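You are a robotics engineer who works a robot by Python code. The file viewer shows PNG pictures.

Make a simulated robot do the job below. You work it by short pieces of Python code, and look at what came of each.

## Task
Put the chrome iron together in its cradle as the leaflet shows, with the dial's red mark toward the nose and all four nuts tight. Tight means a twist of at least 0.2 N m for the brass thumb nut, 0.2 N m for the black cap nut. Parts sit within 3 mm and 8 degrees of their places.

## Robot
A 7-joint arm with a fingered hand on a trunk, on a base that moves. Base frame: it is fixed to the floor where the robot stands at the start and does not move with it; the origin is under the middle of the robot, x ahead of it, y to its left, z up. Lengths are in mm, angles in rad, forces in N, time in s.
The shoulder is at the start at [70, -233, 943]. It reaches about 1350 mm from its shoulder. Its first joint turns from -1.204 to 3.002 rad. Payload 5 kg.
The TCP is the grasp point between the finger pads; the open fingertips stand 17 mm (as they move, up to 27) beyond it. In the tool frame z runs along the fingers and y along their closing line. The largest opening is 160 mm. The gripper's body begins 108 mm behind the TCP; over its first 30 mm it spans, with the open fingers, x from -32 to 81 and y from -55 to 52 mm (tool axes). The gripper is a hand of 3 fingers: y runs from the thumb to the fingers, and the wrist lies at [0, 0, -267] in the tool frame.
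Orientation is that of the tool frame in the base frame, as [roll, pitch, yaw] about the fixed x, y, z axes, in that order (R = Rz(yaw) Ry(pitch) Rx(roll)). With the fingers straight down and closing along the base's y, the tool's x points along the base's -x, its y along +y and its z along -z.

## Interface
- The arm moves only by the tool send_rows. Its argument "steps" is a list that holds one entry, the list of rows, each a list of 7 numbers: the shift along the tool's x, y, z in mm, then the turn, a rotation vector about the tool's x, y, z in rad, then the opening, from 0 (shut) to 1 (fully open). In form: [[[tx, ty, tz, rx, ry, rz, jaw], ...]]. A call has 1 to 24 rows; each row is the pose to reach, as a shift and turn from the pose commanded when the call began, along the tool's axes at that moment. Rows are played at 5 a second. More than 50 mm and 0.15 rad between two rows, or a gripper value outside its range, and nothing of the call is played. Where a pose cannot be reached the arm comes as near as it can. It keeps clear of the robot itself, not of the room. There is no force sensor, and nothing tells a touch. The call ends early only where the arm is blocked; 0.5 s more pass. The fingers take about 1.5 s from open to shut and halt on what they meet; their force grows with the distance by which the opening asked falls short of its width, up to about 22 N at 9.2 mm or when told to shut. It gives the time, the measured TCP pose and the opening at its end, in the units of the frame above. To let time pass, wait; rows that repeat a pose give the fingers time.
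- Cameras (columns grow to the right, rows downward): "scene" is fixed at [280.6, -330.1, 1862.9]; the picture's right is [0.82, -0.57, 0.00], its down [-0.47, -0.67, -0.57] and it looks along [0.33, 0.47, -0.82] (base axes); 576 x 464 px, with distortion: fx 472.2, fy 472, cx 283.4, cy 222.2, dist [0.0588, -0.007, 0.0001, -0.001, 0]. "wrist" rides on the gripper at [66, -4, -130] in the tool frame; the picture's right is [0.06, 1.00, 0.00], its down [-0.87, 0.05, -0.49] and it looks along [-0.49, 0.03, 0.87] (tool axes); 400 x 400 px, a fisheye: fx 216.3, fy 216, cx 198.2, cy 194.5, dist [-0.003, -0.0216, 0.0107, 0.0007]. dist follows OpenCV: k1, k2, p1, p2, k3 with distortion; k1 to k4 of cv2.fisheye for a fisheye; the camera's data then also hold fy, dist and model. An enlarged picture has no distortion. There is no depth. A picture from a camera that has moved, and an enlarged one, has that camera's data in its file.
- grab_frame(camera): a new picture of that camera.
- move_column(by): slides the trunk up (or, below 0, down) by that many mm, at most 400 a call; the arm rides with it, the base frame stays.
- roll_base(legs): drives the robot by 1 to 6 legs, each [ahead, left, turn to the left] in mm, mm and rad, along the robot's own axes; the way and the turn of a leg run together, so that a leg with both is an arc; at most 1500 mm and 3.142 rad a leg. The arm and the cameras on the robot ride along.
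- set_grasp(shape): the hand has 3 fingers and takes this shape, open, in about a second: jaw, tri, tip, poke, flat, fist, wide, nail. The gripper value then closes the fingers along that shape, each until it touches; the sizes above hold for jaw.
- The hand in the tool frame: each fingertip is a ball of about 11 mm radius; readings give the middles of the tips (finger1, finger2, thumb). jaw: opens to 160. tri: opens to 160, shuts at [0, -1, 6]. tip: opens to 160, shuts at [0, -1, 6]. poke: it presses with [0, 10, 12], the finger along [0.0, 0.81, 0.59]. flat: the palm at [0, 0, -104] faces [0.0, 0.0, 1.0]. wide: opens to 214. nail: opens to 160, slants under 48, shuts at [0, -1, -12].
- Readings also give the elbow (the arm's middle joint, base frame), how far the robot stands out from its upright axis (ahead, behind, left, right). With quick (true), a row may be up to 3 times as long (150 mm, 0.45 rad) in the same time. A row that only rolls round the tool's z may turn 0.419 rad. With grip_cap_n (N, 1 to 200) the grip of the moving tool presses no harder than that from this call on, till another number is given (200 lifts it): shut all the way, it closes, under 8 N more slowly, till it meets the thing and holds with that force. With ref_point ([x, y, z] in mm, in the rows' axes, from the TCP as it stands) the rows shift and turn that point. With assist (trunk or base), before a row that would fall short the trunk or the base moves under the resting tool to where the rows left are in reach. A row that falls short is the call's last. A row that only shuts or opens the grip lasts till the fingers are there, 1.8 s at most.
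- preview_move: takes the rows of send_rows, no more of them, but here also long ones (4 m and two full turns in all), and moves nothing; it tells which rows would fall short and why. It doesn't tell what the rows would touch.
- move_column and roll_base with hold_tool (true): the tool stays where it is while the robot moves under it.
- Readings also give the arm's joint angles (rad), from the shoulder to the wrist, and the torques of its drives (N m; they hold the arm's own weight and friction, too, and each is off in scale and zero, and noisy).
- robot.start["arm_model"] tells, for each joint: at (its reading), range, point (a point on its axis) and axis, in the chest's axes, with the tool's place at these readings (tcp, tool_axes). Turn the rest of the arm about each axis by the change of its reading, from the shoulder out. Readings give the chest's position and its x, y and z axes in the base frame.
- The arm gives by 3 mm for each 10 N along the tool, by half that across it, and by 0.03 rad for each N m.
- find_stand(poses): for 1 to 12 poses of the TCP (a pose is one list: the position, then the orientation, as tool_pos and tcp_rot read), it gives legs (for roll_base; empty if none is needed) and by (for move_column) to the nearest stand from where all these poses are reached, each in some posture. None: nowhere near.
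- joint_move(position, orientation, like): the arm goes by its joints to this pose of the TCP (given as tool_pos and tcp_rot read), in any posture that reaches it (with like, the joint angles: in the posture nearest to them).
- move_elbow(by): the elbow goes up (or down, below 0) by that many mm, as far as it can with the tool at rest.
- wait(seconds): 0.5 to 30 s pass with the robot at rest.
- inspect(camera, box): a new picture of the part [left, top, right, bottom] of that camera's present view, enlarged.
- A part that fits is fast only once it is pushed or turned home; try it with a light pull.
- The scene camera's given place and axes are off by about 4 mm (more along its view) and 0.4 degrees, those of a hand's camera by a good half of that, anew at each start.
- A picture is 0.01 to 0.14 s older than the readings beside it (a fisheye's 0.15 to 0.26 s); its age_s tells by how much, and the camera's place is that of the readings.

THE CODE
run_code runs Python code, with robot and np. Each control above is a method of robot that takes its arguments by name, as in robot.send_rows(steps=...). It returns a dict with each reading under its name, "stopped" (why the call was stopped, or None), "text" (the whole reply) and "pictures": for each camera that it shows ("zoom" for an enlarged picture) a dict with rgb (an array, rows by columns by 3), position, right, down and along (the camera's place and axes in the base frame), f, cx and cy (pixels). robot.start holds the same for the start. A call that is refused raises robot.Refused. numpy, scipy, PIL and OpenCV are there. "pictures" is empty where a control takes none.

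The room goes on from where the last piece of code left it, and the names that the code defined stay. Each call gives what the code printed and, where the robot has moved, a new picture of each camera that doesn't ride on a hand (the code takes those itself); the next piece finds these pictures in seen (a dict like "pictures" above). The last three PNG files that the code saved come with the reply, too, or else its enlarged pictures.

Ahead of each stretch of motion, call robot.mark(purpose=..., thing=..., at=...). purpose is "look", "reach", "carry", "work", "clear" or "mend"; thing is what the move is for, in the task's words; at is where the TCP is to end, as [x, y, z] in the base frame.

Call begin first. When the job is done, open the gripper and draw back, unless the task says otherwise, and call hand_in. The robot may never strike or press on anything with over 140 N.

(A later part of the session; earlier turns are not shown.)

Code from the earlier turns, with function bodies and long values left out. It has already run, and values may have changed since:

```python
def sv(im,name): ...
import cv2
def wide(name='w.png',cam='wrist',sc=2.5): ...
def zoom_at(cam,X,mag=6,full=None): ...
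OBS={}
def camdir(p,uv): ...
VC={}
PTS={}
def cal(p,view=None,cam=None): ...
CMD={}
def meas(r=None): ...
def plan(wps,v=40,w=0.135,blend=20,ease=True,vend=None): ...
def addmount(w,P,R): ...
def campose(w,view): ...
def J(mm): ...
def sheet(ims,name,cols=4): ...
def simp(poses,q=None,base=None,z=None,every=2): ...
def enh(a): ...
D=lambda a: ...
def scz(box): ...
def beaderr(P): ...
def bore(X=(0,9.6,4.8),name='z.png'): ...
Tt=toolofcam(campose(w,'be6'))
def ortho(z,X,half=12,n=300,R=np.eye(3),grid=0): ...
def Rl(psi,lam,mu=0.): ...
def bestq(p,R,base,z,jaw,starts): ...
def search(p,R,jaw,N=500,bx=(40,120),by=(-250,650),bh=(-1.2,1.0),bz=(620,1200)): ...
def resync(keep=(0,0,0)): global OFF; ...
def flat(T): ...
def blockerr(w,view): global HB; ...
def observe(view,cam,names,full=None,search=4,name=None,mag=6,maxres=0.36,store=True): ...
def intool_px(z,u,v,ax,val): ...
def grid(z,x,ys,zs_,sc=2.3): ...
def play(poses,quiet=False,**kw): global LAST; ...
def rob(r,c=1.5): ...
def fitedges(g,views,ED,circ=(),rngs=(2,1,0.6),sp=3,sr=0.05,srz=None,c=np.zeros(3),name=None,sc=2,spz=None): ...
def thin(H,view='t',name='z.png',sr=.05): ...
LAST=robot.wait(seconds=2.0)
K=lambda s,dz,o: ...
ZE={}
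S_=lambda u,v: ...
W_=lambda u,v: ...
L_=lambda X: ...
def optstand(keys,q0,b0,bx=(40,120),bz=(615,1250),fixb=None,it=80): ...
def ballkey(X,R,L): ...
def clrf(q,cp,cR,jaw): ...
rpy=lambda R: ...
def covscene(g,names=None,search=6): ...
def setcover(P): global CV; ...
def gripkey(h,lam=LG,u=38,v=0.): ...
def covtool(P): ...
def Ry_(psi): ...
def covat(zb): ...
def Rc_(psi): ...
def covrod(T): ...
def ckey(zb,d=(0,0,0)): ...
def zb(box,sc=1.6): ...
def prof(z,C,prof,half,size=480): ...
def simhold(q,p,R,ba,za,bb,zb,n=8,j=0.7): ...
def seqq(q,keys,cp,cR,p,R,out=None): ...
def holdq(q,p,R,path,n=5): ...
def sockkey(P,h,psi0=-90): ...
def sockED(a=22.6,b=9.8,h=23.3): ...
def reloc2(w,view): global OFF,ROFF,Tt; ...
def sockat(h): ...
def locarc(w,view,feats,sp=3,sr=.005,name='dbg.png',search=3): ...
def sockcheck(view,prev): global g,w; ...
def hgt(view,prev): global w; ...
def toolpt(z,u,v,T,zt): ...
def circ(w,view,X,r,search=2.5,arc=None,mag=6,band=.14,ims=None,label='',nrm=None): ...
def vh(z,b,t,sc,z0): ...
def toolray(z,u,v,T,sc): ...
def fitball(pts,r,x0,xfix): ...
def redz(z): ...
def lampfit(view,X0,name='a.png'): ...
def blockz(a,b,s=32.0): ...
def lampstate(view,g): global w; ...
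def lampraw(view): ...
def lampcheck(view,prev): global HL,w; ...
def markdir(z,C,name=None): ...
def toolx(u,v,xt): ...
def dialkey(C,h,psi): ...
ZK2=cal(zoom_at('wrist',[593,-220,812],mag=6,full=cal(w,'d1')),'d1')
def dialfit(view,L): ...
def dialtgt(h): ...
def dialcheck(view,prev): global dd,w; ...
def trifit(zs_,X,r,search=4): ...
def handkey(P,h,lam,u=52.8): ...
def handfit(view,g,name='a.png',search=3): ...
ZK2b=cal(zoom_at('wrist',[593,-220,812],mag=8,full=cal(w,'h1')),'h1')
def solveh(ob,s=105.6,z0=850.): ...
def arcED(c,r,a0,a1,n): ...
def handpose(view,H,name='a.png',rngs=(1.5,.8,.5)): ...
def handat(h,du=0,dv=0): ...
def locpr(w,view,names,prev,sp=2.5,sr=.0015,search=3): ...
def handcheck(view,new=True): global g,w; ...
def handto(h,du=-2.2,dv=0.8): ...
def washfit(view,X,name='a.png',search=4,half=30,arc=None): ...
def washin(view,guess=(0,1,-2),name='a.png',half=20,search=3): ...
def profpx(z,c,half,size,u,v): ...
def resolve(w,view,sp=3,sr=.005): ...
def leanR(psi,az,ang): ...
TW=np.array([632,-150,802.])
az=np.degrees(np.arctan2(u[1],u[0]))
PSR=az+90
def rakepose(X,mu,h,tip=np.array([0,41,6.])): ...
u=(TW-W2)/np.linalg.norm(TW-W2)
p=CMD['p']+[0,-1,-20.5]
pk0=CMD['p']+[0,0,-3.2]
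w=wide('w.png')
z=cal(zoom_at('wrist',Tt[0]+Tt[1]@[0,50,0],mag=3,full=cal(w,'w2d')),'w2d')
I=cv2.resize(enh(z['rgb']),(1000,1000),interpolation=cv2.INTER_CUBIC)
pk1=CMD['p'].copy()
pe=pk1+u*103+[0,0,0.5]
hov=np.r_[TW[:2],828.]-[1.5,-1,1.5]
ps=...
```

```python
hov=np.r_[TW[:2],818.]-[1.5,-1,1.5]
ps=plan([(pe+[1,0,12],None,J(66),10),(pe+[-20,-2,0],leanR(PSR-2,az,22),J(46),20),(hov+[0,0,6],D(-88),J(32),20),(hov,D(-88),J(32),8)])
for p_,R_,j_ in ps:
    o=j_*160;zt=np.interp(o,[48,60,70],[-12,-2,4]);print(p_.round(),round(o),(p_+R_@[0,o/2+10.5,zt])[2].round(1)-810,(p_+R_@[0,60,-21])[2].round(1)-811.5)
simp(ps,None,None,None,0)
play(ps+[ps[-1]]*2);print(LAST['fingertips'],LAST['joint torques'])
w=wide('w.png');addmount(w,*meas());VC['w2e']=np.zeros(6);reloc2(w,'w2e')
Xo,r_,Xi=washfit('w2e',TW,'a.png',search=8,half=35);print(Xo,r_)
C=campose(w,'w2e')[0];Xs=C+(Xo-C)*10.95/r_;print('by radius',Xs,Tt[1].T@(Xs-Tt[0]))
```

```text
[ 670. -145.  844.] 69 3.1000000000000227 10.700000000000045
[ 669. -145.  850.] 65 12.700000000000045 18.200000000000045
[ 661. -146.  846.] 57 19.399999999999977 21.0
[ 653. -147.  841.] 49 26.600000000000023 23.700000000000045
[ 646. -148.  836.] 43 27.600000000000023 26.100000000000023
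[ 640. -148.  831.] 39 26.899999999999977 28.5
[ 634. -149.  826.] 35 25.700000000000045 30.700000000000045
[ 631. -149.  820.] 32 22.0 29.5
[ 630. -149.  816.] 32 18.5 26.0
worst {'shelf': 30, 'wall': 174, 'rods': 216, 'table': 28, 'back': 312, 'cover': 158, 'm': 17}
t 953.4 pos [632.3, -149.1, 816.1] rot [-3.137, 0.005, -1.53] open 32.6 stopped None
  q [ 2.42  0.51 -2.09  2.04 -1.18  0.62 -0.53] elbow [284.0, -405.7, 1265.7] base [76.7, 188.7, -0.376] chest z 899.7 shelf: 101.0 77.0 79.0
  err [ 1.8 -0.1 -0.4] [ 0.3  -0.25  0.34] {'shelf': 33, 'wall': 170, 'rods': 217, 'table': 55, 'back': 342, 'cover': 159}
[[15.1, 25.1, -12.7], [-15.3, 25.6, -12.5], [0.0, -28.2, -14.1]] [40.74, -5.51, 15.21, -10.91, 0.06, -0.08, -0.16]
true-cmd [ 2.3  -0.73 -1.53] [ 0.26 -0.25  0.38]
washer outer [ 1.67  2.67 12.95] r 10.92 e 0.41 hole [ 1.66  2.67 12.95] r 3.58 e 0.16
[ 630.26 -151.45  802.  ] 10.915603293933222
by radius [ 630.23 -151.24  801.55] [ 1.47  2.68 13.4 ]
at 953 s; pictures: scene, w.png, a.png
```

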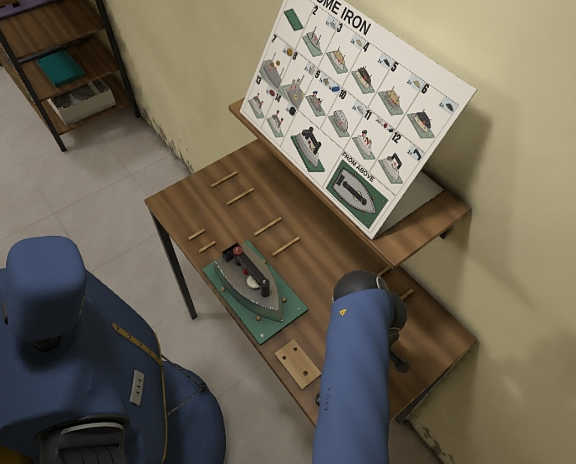

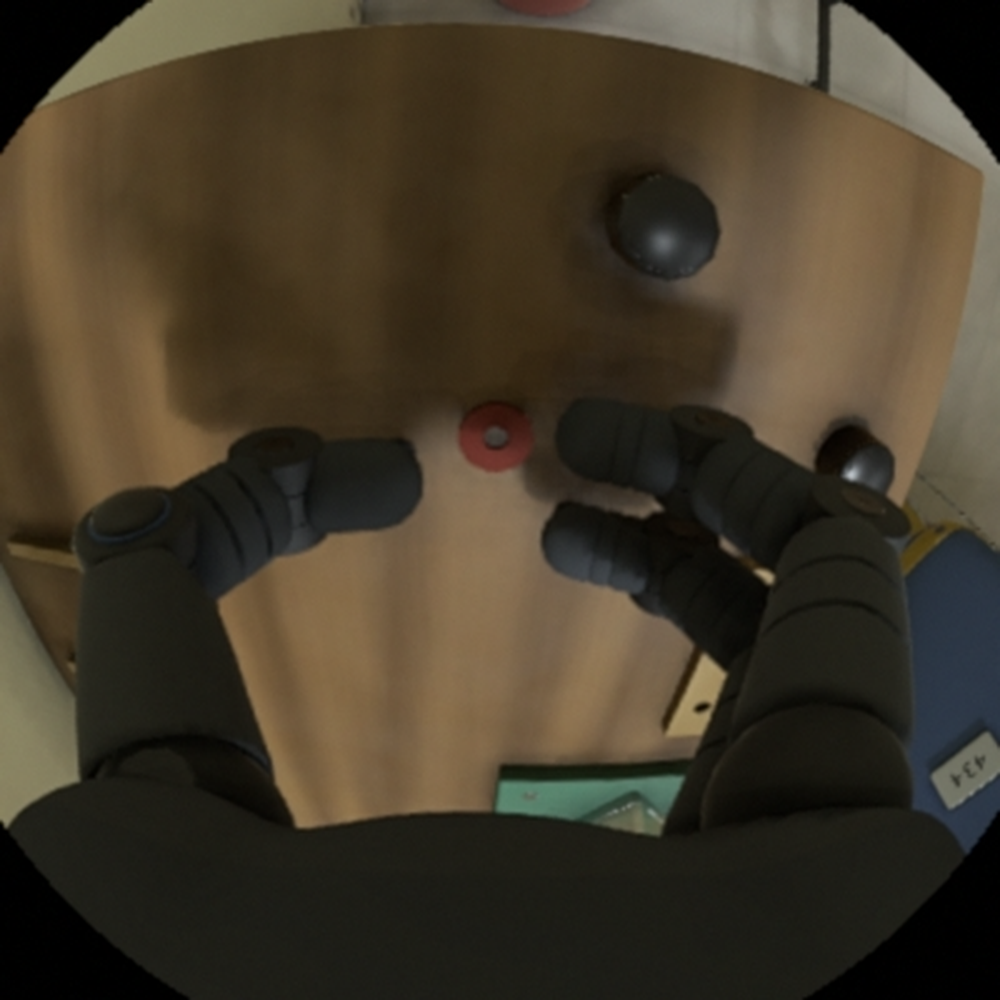

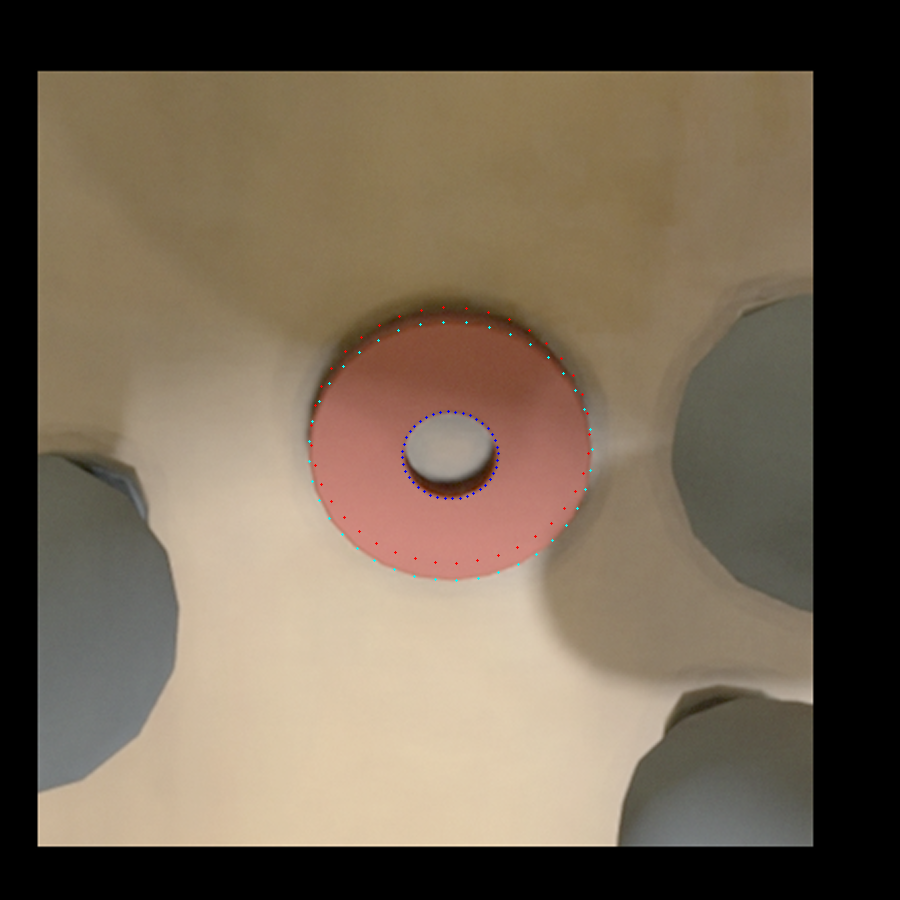

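```python
fc=cal(w,'w2e')
ZK3=cal(zoom_at('wrist',np.array([593,-220,810.]),mag=5,full=fc),'w2e');ZK1=cal(zoom_at('wrist',np.array([506,-159,810.]),mag=5,full=fc),'w2e')
R=CMD['R'];p=CMD['p']+R@[1.5,1.9,18.6]
ps=plan([(p+[0,0,7],R,J(32),9),(p,R,J(32),6)]);play(ps+[ps[-1]]);print(LAST['fingertips'],LAST['joint torques'])
w=wide('w.png');addmount(w,*meas());VC['w2f']=np.zeros(6);reloc2(w,'w2f')
Xo,r_,Xi=washfit('w2f',Xo,'a.png',search=4,half=30)
C=campose(w,'w2f')[0];Xs=C+(Xo-C)*10.95/r_;print('by radius',Xs,Tt[1].T@(Xs-Tt[0]))
```

```text
t 954.5 pos [632.1, -150.0, 799.4] rot [-3.137, 0.003, -1.53] open 31.9 stopped None
  q [ 2.4   0.52 -2.1   2.05 -1.18  0.59 -0.52] elbow [291.8, -414.0, 1262.6] base [76.7, 188.7, -0.376] chest z 899.8 shelf: 100.0 83.0 89.0
  err [3.45 0.57 1.5 ] [ 0.18 -0.26  0.34] {'shelf': 38, 'wall': 172, 'rods': 218, 'table': 39, 'back': 343, 'cover': 159}
[[15.5, 26.8, -12.0], [-15.0, 27.6, -12.4], [0.1, -28.4, -12.4]] [39.11, -6.21, 14.38, -10.46, 0.22, -0.36, -0.23]
true-cmd [ 2.41 -0.32  0.91] [ 0.29 -0.15  0.48]
washer outer [ 0.03  0.62 -3.19] r 10.91 e 0.29 hole [ 0.06  0.64 -3.19] r 3.57 e 0.21
by radius [ 630.41 -150.7   801.51] [-0.23  0.63 -2.69]
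at 955 s; pictures: scene, w.png, a.png
```

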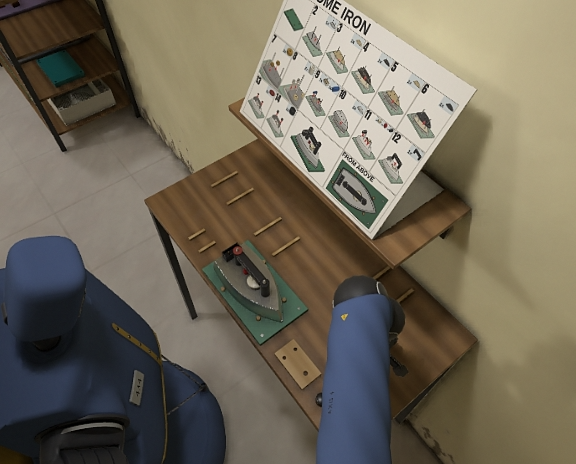

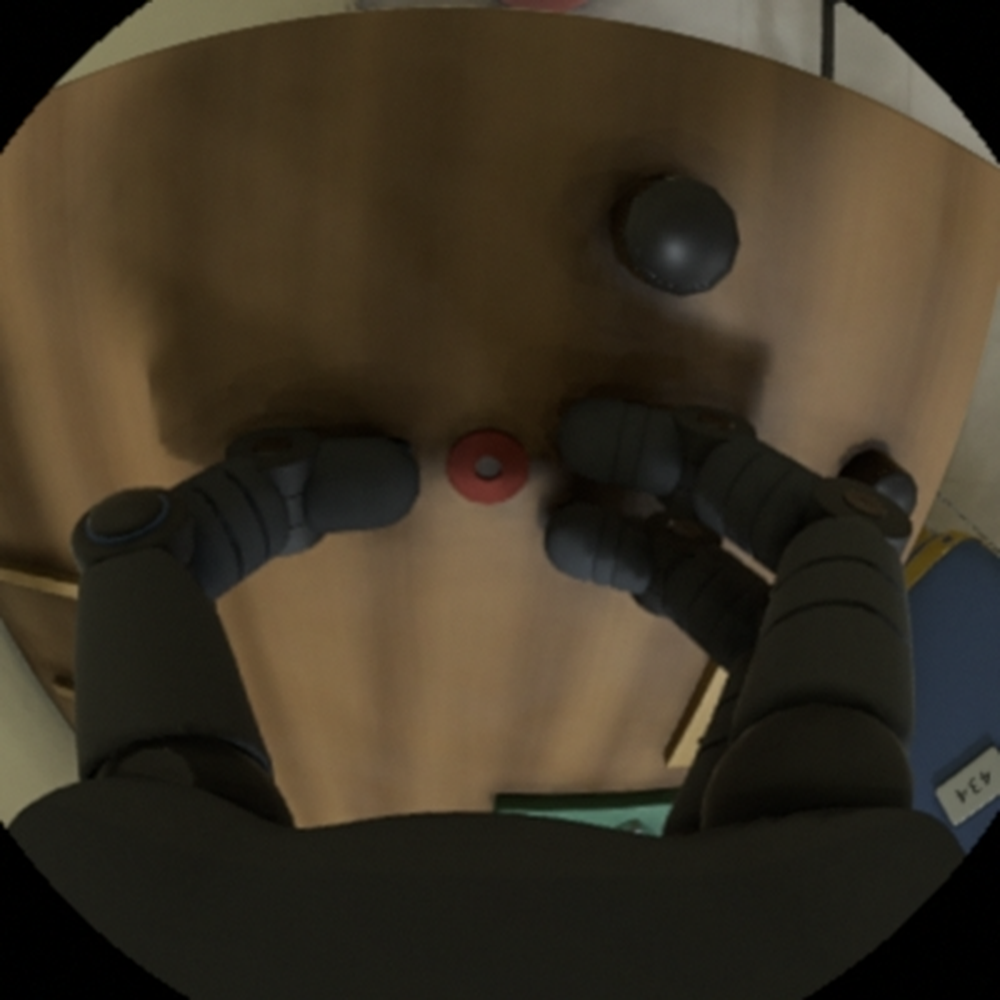

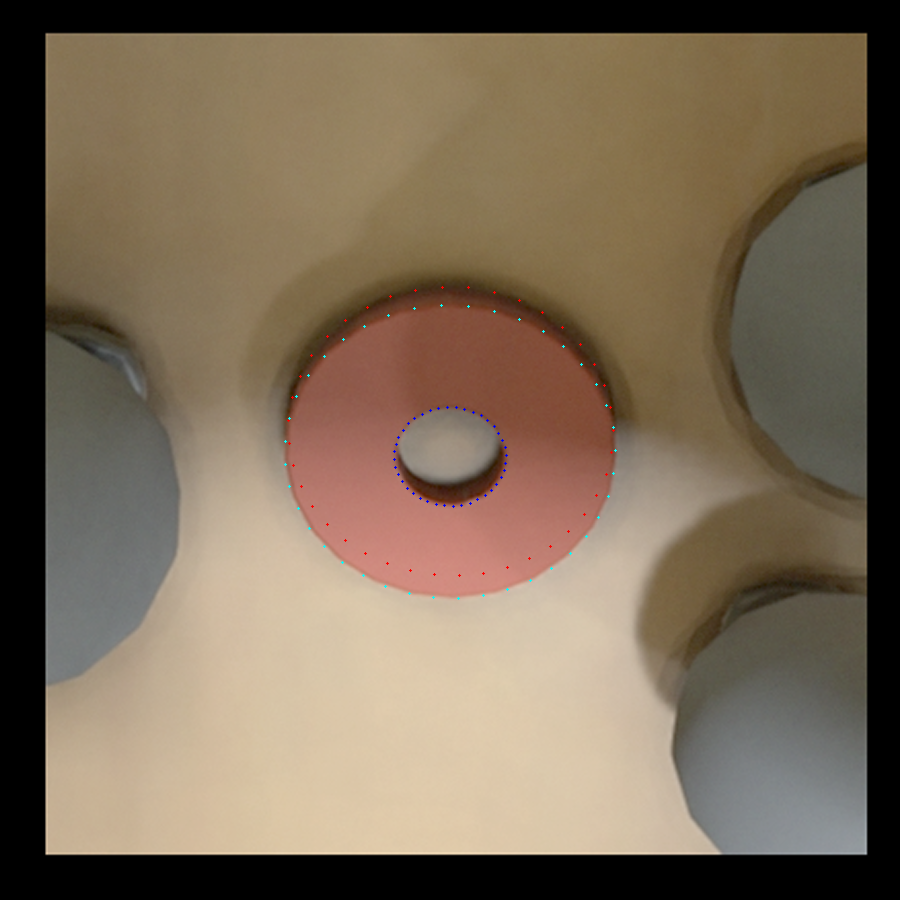

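```python
ZK4=cal(zoom_at('wrist',np.array([593,-220,810.]),mag=5,full=cal(w,'w2f')),'w2f')
p=CMD['p']+[0,0,-1.0];R=CMD['R']
play([(p,R,J(32))],quiet=True)
play([(p,R,0.0)],grip_cap_n=5);print(LAST['fingertips'],LAST['joint torques'])
w=wide('w.png');addmount(w,*meas());VC['w2g']=np.zeros(6);reloc2(w,'w2g')
Xi,z=washin('w2g',guess=(0,1,-3),name='a.png')
```

```text
t 955.7 pos [631.3, -150.3, 798.9] rot [-3.135, 0.003, -1.53] open 21.8 stopped None
  q [ 2.4   0.52 -2.1   2.05 -1.17  0.59 -0.52] elbow [287.1, -413.0, 1258.6] base [76.7, 188.7, -0.376] chest z 899.8 shelf: 101.0 84.0 91.0
  err [2.65 0.27 2.  ] [ 0.19 -0.37  0.34] {'shelf': 39, 'wall': 172, 'rods': 218, 'table': 39, 'back': 343, 'cover': 159}
[[15.7, 20.1, -11.8], [-15.0, 20.1, -11.7], [-0.3, -23.2, -12.5]] [36.41, -5.93, 12.39, -8.73, 0.16, -0.1, -0.17]
true-cmd [1.07 0.43 0.92] [ 0.31 -0.26  0.47]
hole [-1.03  1.18 -3.  ] r 3.69 e 0.30
at 956 s; pictures: scene, w.png, a.png
```

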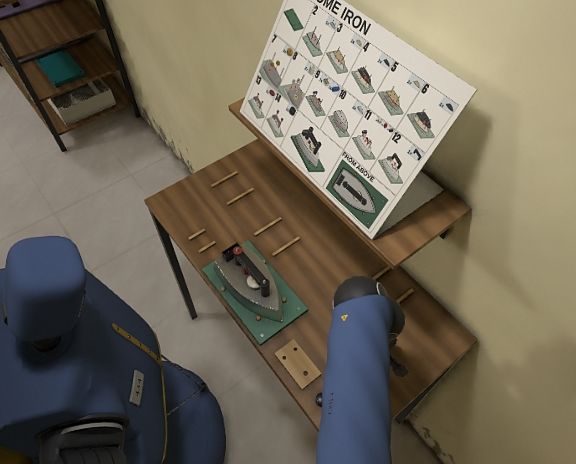

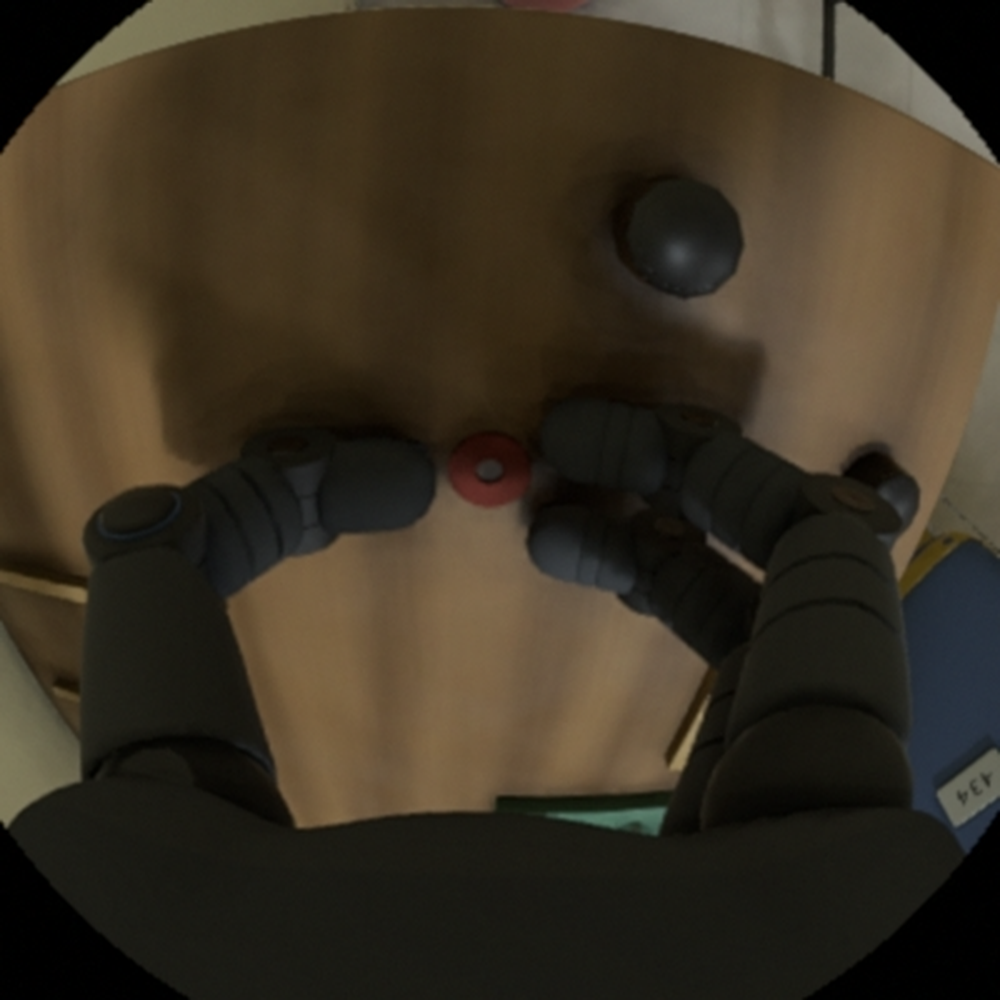

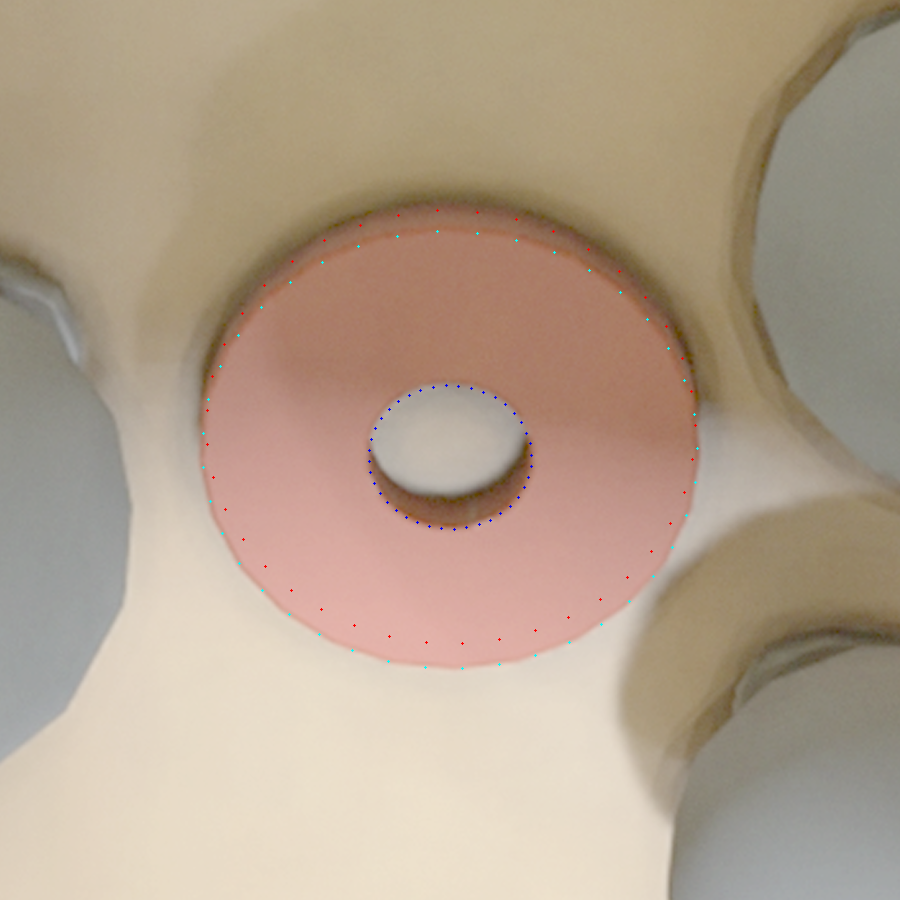

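```python
play([(p,R,0.0)]*4,grip_cap_n=5);print(LAST['fingertips'],LAST['joint torques'])
w=wide('w.png');addmount(w,*meas());VC['w2h']=np.zeros(6);reloc2(w,'w2h')
Xi,z=washin('w2h',guess=(0,1,-3),name='a.png')
```

```text
t 957.0 pos [631.3, -152.0, 798.7] rot [-3.135, 0.005, -1.53] open 6.6 stopped None
  q [ 2.4   0.52 -2.1   2.05 -1.17  0.59 -0.52] elbow [287.1, -413.0, 1258.6] base [76.7, 188.7, -0.376] chest z 899.7 shelf: 100.0 84.0 90.0
  err [ 2.65 -1.43  1.8 ] [ 0.3  -0.37  0.34] {'shelf': 39, 'wall': 172, 'rods': 218, 'table': 39, 'back': 343, 'cover': 159}
[[15.5, 11.8, -11.7], [-15.5, 10.4, -12.2], [-0.7, -19.3, -12.7]] [35.97, -5.99, 12.51, -7.56, 0.19, -0.03, -0.12]
true-cmd [1.52 0.46 1.14] [ 0.32 -0.28  0.47]
hole [-0.79 -1.01 -2.99] r 3.68 e 0.39
at 957 s; pictures: scene, w.png, a.png
```

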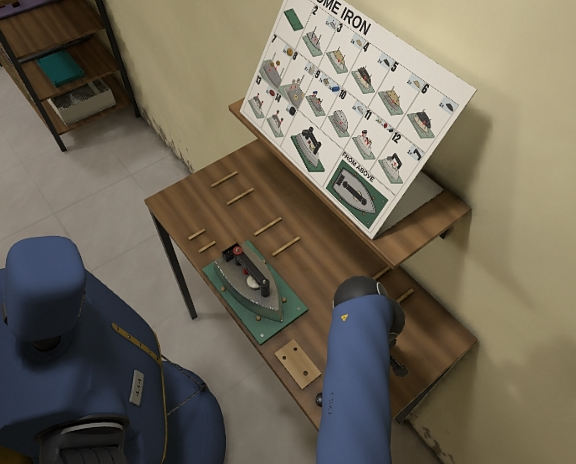

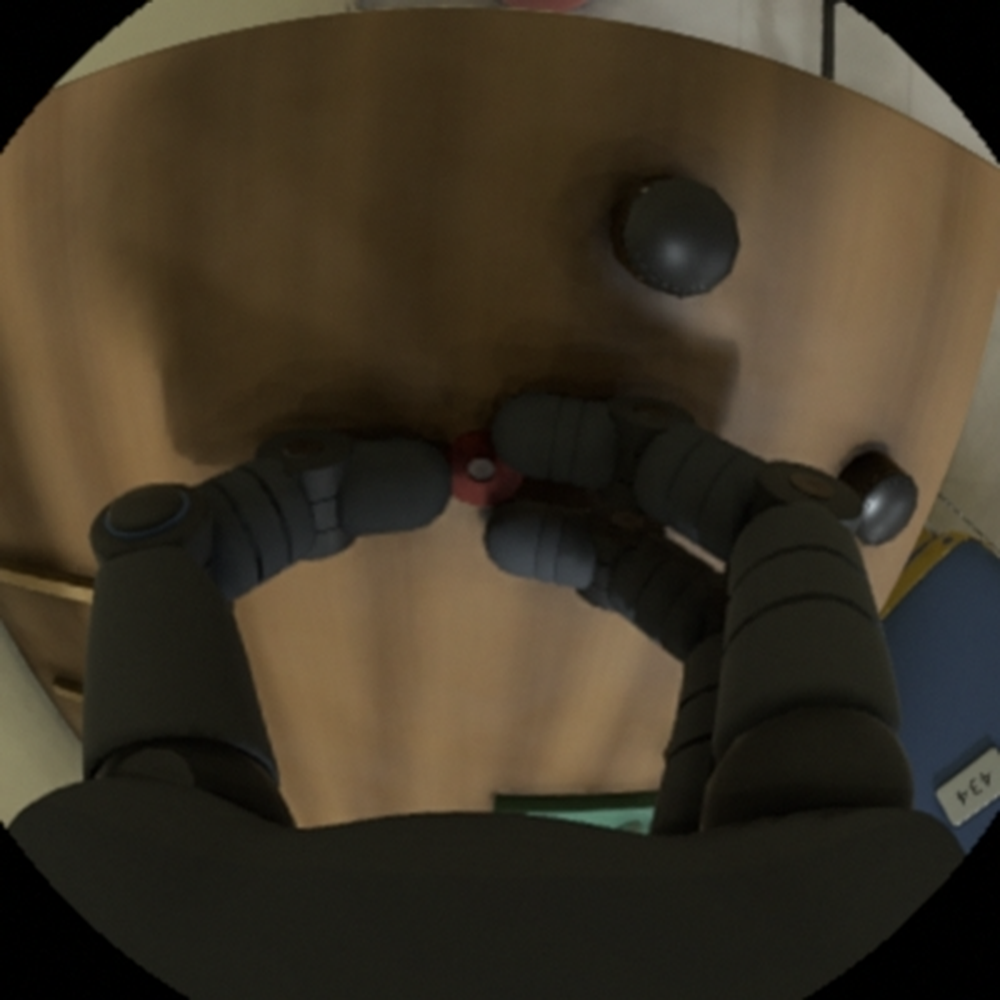

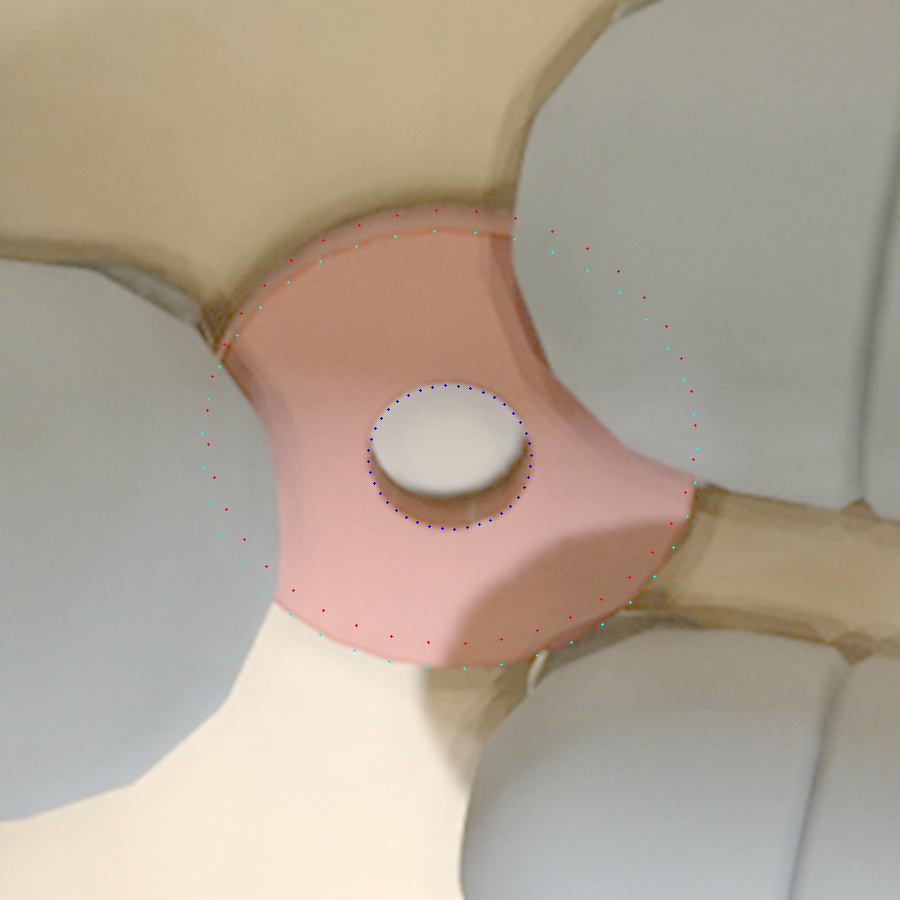

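```python
robot.mark(purpose='carry',thing='second red washer',at=[532.1,95.5,910.5])
play([(p+[0,0,d],R,0.) for d in (2,6,13,21,26,26)]);print(LAST['fingertips'])
w=wide('w.png');addmount(w,*meas());VC['w2i']=np.zeros(6);reloc2(w,'w2i')
Xi,z=washin('w2i',guess=(0,0,-3),name='a.png')
```

```text
t 958.4 pos [631.3, -152.3, 820.2] rot [-3.135, 0.005, -1.53] open 5.9 stopped None
  q [ 2.43  0.51 -2.09  2.04 -1.19  0.62 -0.54] elbow [282.5, -409.7, 1273.5] base [76.7, 188.7, -0.376] chest z 900.6 shelf: 105.0 78.0 79.0
  err [ 2.65 -1.73 -2.7 ] [ 0.3  -0.37  0.34] {'shelf': 33, 'wall': 172, 'rods': 219, 'table': 62, 'back': 340, 'cover': 161}
[[15.5, 11.8, -11.7], [-14.8, 11.9, -12.4], [-0.7, -19.3, -12.7]]
true-cmd [ 2.22  0.07 -3.02] [ 0.28 -0.37  0.47]
hole [-0.68  0.18 -3.  ] r 3.66 e 0.51
at 958 s; pictures: scene, w.png, a.png
```

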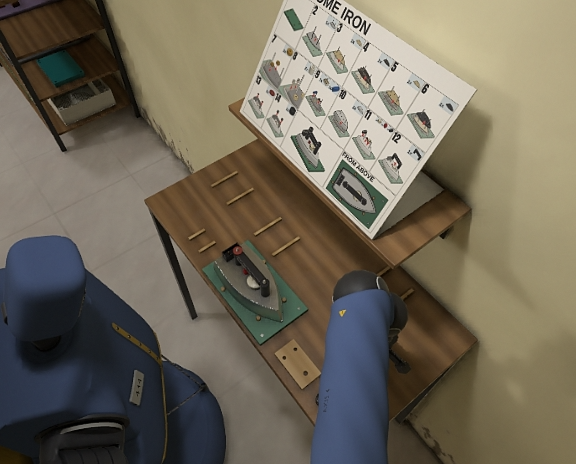

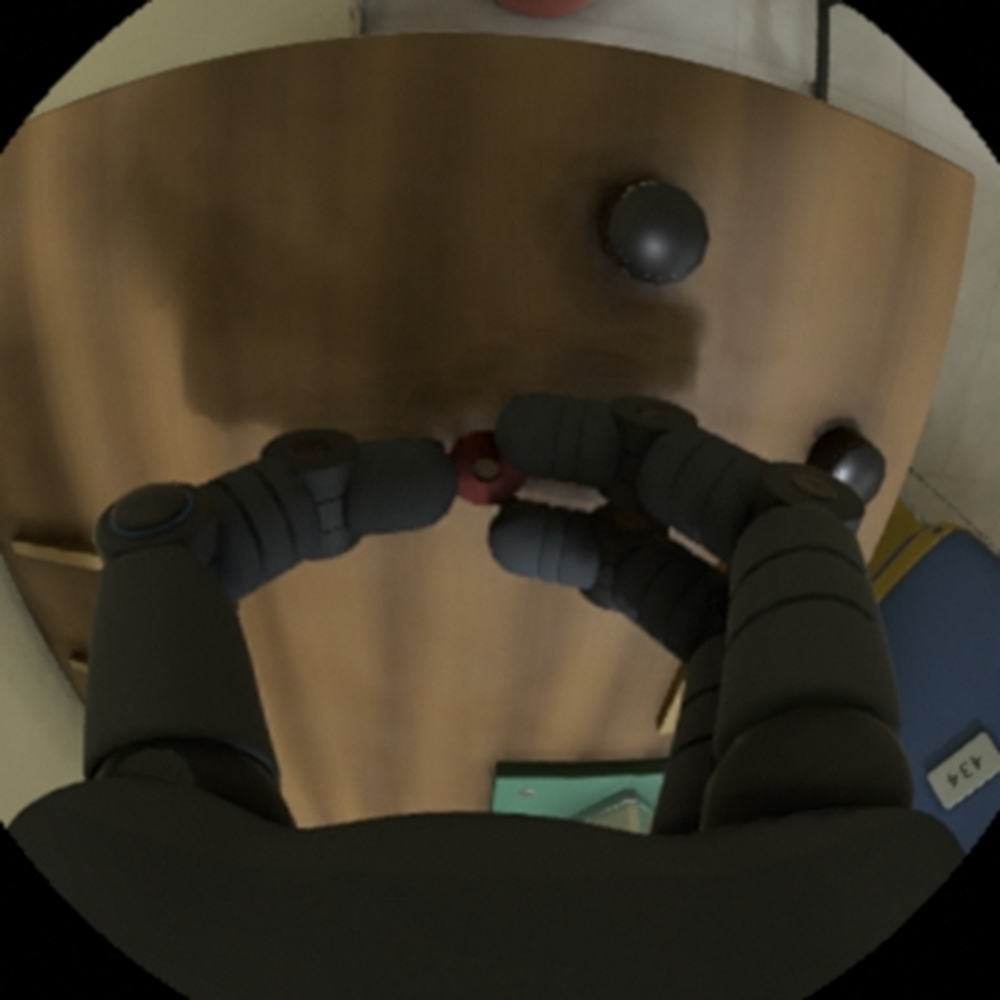

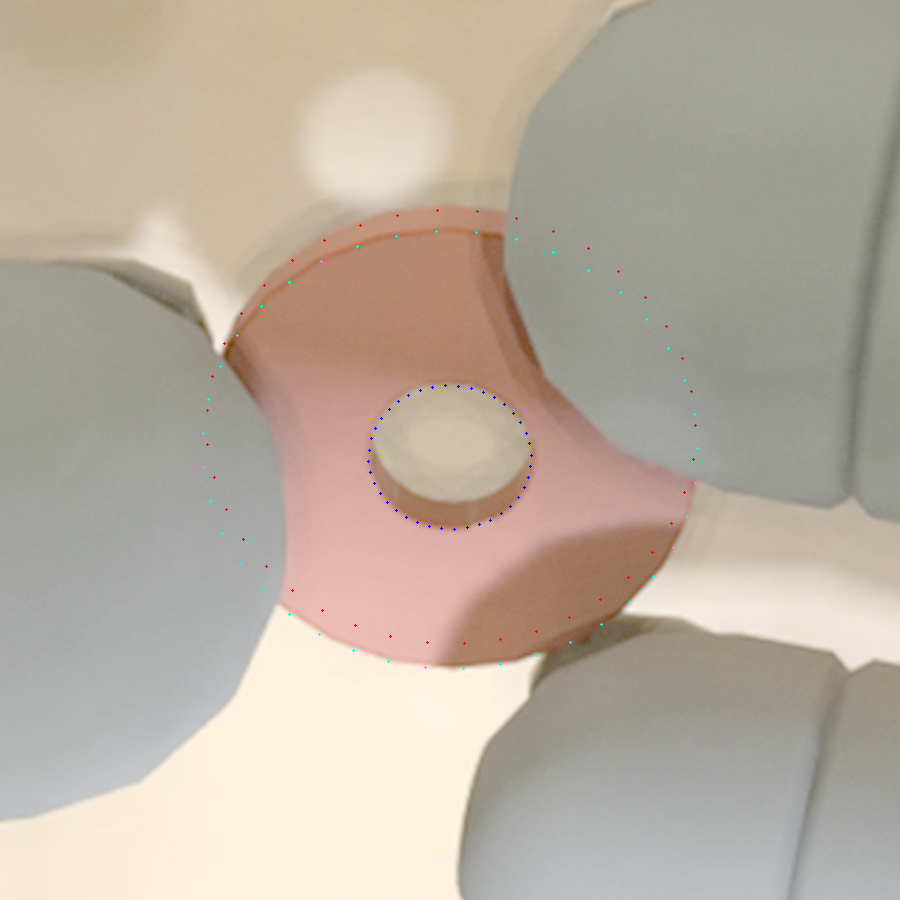

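```python
RT2=np.array(PTS['R2']);R=D(-88);HW=np.array([-0.7,0.2,0.])
tgt=RT2+[0,0,4.5]-R@HW-np.array([0.5,-3.2,0.5])
ps=plan([([600,-120,862],R,0.,18),([550,10,938],R,0.,28),(tgt+[0,-6,20],R,0.,24),(tgt+[0,0,8],R,0.,10),(tgt,R,0.,5)])
simp(ps,None,None,None,0)
play(ps+[ps[-1]]*2);print(LAST['fingertips'])
w=wide('w.png');addmount(w,*meas());VC['w2j']=np.zeros(6)
locarc(w,'w2j',dict(R1=None),search=4)
print('R2 in tool',Tt[1].T@(RT2-Tt[0]))
Xi=Tt[0]+Tt[1]@[-0.7,0.2,-3];z=cal(zoom_at('wrist',Xi,mag=6,full=cal(w,'w2j')),'w2j')
I=prof(z,Xi-[0,0,3],[(10.95,0),(10.95,3),(3.6,3)],14,size=900);sv(np.clip(255*(I/255.)**0.6,0,255).astype(np.uint8),'a.png')
```

```text
worst {'shelf': 26, 'wall': 191, 'rods': 57, 'table': 67, 'back': 335, 'cover': 107, 'm': 26}
t 962.2 pos [532.2, 97.8, 925.0] rot [-3.141, 0.006, -1.529] open 6.0 stopped None
  q [ 2.54  0.29 -1.72  2.12 -1.12  0.85 -0.03] elbow [300.6, -286.9, 1346.3] base [76.7, 188.7, -0.376] chest z 899.0 shelf: 236.0 145.0 136.0
  err [ 0.33 -0.19 -0.35] [ 0.34 -0.02  0.39] {'shelf': 97, 'wall': 257, 'rods': 68, 'table': 165, 'back': 349, 'cover': 112}
[[15.5, 11.8, -11.7], [-14.8, 11.9, -12.4], [-0.7, -19.3, -12.7]]
loc ['R1'] res [0.] corr [-0.59 -1.3  -1.62] [-0.07  0.01  0.02] sd [1.02 1.51 2.83]
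true-cmd [ 0.96 -1.3  -1.6 ] [0.23 0.01 0.38]
R2 in tool [1.18 0.73 2.39]
at 962 s; pictures: scene, w.png, dbg.png, a.png
```

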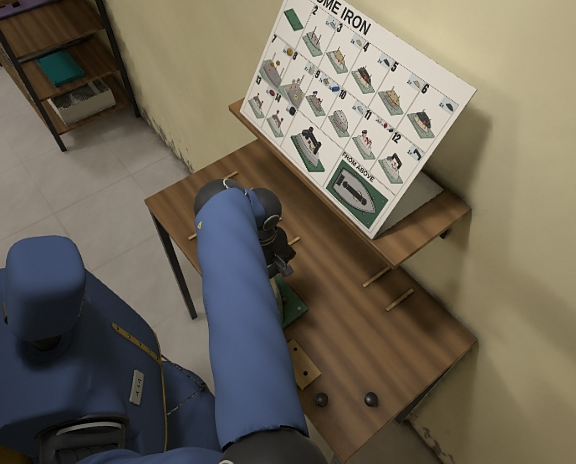

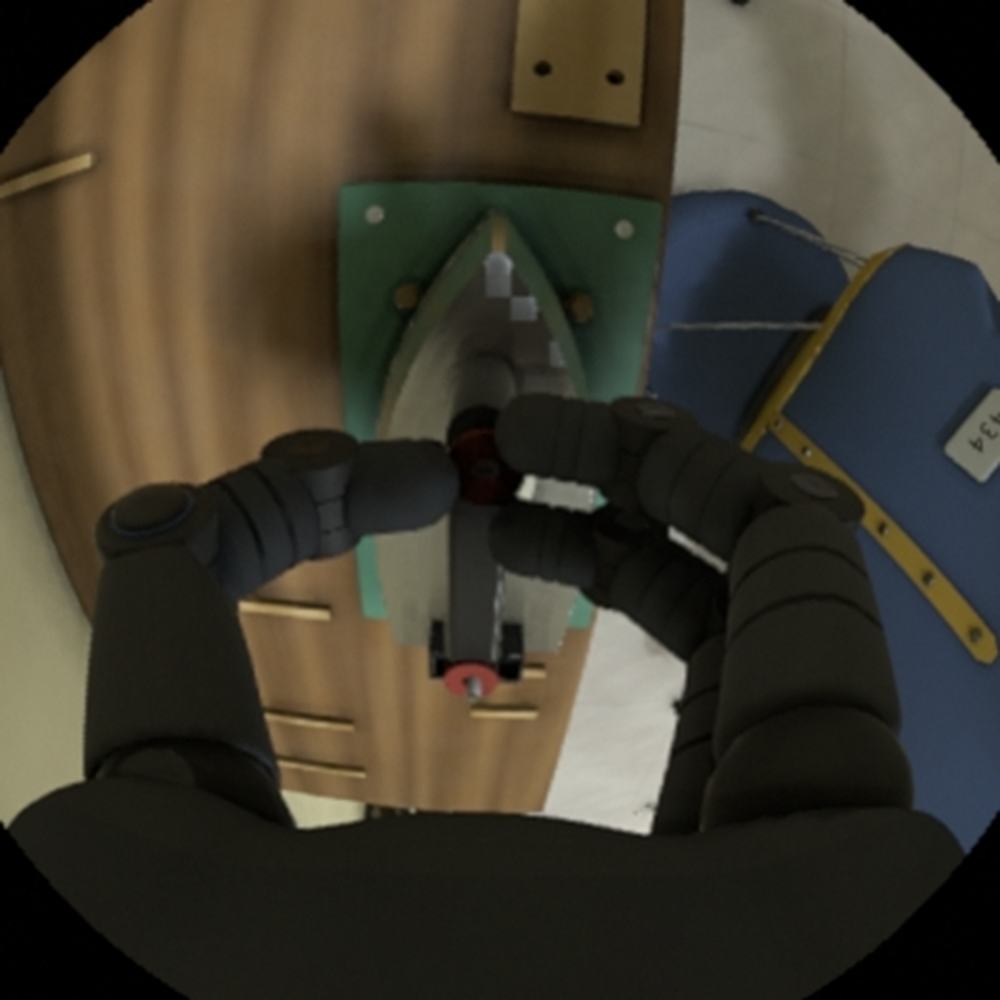

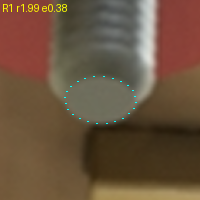

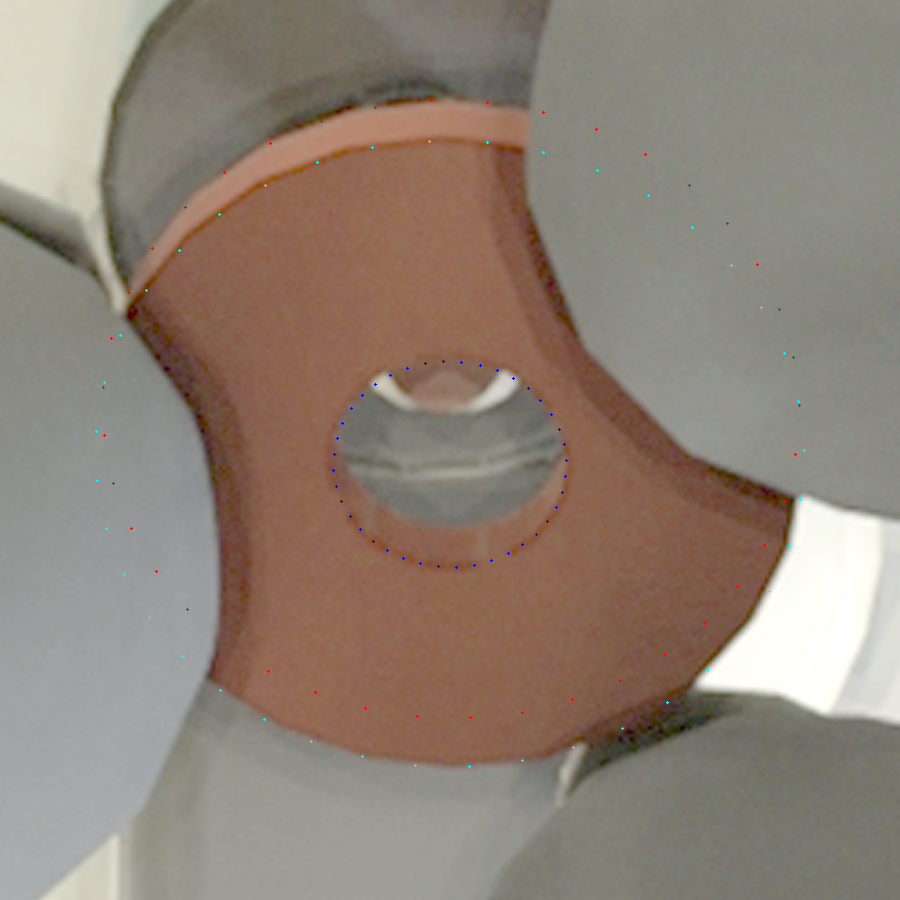

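```python
c=Xi-[0,0,3]+[0,0,2]
uv=profpx(z,c,14,900,445,353);OBS['w2j']['f']['R2']=(camdir(z,uv),z['f'])
resolve(w,'w2j');print('R2 in tool',Tt[1].T@(RT2-Tt[0]))
```

```text
loc ['R1', 'R2'] res [0.1 0.1] corr [-1.73 -2.56 -0.8 ] [-0.05  0.05 -0.41]
true-cmd [ 0.21 -2.47 -0.77] [ 0.25  0.05 -0.05]
R2 in tool [ 0.05 -0.06  3.23]
at 962 s; pictures: none, as the robot has not moved
```

```python
p0=CMD['p'].copy();s=np.array([0.3,-0.7,0])
ps=[(p0+s+[0,0,-d],R,0.) for d in (0.8,2.4,4.2,6.2,8,8)]
play(ps);print(LAST['fingertips'],LAST['joint torques'])
w=wide('w.png');addmount(w,*meas());VC['w2k']=np.zeros(6)
locarc(w,'w2k',dict(R1=None,R2=None),search=3)
print('R2 in tool',Tt[1].T@(RT2-Tt[0]))
Xi=Tt[0]+Tt[1]@[-0.7,0.2,-3];z=cal(zoom_at('wrist',Xi,mag=6,full=cal(w,'w2k')),'w2k')
I=prof(z,Xi-[0,0,3],[(10.95,0),(10.95,3),(3.6,3)],14,size=900);sv(np.clip(255*(I/255.)**0.6,0,255).astype(np.uint8),'a.png')
```

```text
t 963.9 pos [534.5, 97.5, 917.5] rot [-3.141, 0.006, -1.529] open 5.5 stopped None
  q [ 2.53  0.29 -1.73  2.13 -1.12  0.83 -0.03] elbow [303.2, -284.0, 1343.5] base [76.7, 188.7, -0.376] chest z 899.0 shelf: 230.0 142.0 135.0
  err [2.33 0.21 0.15] [ 0.34 -0.02  0.39] {'shelf': 95, 'wall': 256, 'rods': 63, 'table': 156, 'back': 351, 'cover': 104}
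[[15.5, 11.8, -11.7], [-15.2, 11.0, -11.6], [-0.3, -17.9, -13.0]] [32.2, 3.76, 12.04, -14.25, -0.24, -0.06, -0.15]
loc ['R1', 'R2'] res [0.1 0.1] corr [-1.   -1.82 -0.51] [-0.04  0.06 -0.58] sd [0.69 0.68 0.93]
true-cmd [ 0.55 -2.5  -1.02] [ 0.39 -0.03 -0.14]
R2 in tool [-0.74  0.54 -5.01]
at 966 s; pictures: scene, w.png, dbg.png, a.png
```

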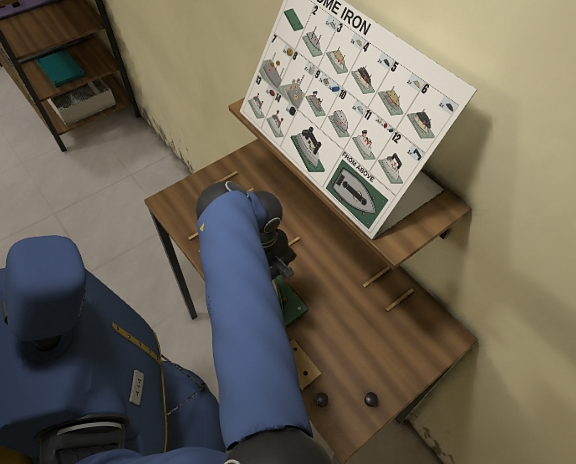

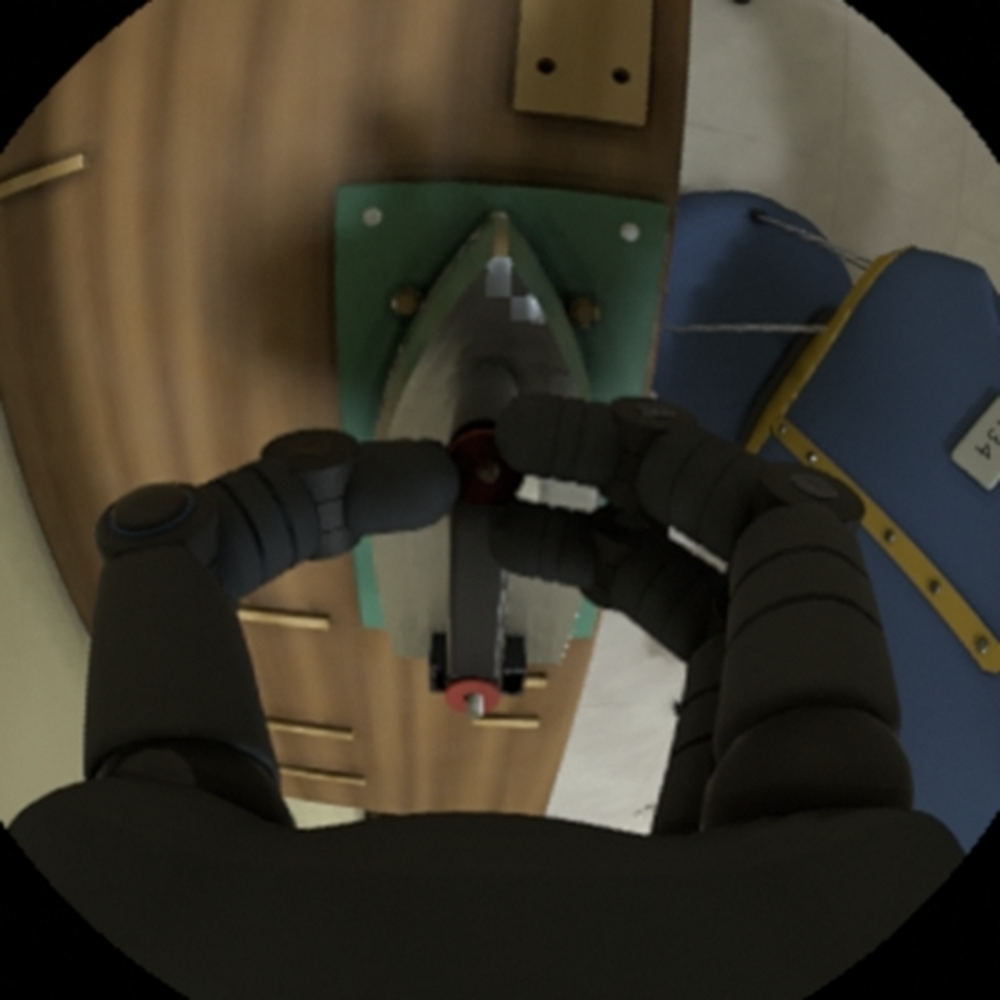

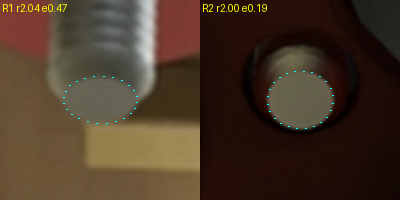

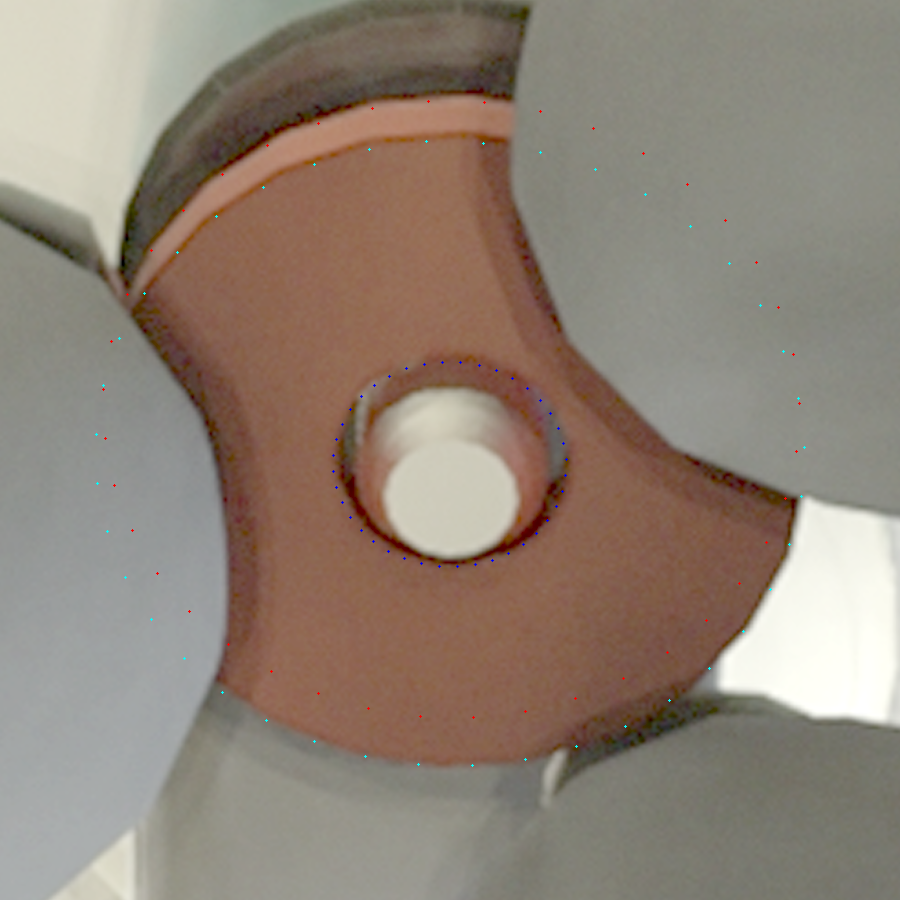

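```python
p0=CMD['p'].copy()
play([(p0+[0,0,-d],R,0.) for d in (2,4.5,6.3,6.3)],quiet=True)
robot.mark(purpose='clear',thing='second red washer',at=[532.1,95.5,940])
play([(CMD['p'],R,J(36))]*2,grip_cap_n=200);print(LAST['fingertips'])
w=wide('w.png');addmount(w,*meas());VC['w2l']=np.zeros(6)
locarc(w,'w2l',dict(R1=None,R2=None),search=3)
print('R2 in tool',Tt[1].T@(RT2-Tt[0]))
z=cal(zoom_at('wrist',RT2-[0,0,8],mag=6,full=cal(w,'w2l')),'w2l')
I=prof(z,RT2-[0,0,12.5],[(2,12.5),(10.95,3),(10.95,0),(3.6,3)],18,size=900);sv(np.clip(255*(I/255.)**0.6,0,255).astype(np.uint8),'a.png')
def gm(I,g=.55): return np.clip(255*(I/255.)**g,0,255).astype(np.uint8)
sheet([gm(cv2.resize(k['rgb'],(640,640),interpolation=cv2.INTER_CUBIC)) for k in (ZK3,ZK4,ZK1,ZK2,ZK2b,ZE['cap'])],'b.png',3)
```

```text
t 970.1 pos [532.9, 95.8, 910.4] rot [-3.141, 0.006, -1.529] open 32.8 stopped None
  q [ 2.52  0.29 -1.72  2.13 -1.11  0.82 -0.02] elbow [310.0, -289.0, 1340.7] base [76.7, 188.7, -0.376] chest z 899.0 shelf: 229.0 141.0 136.0
  err [ 0.73 -1.49 -0.65] [ 0.34 -0.02  0.39] {'shelf': 94, 'wall': 257, 'rods': 59, 'table': 151, 'back': 352, 'cover': 99}
[[14.6, 29.0, -12.0], [-14.6, 28.2, -12.2], [-0.1, -29.4, -13.8]]
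loc ['R1', 'R2'] res [0.1 0.1] corr [-2.81 -1.77  0.47] [-0.   0.1 -0.6] sd [0.65 0.63 0.95]
true-cmd [-0.27 -2.77 -1.13] [ 0.29  0.16 -0.18]
R2 in tool [ -1.01  -0.24 -11.42]
at 971 s; pictures: scene, dbg.png, a.png, b.png
```

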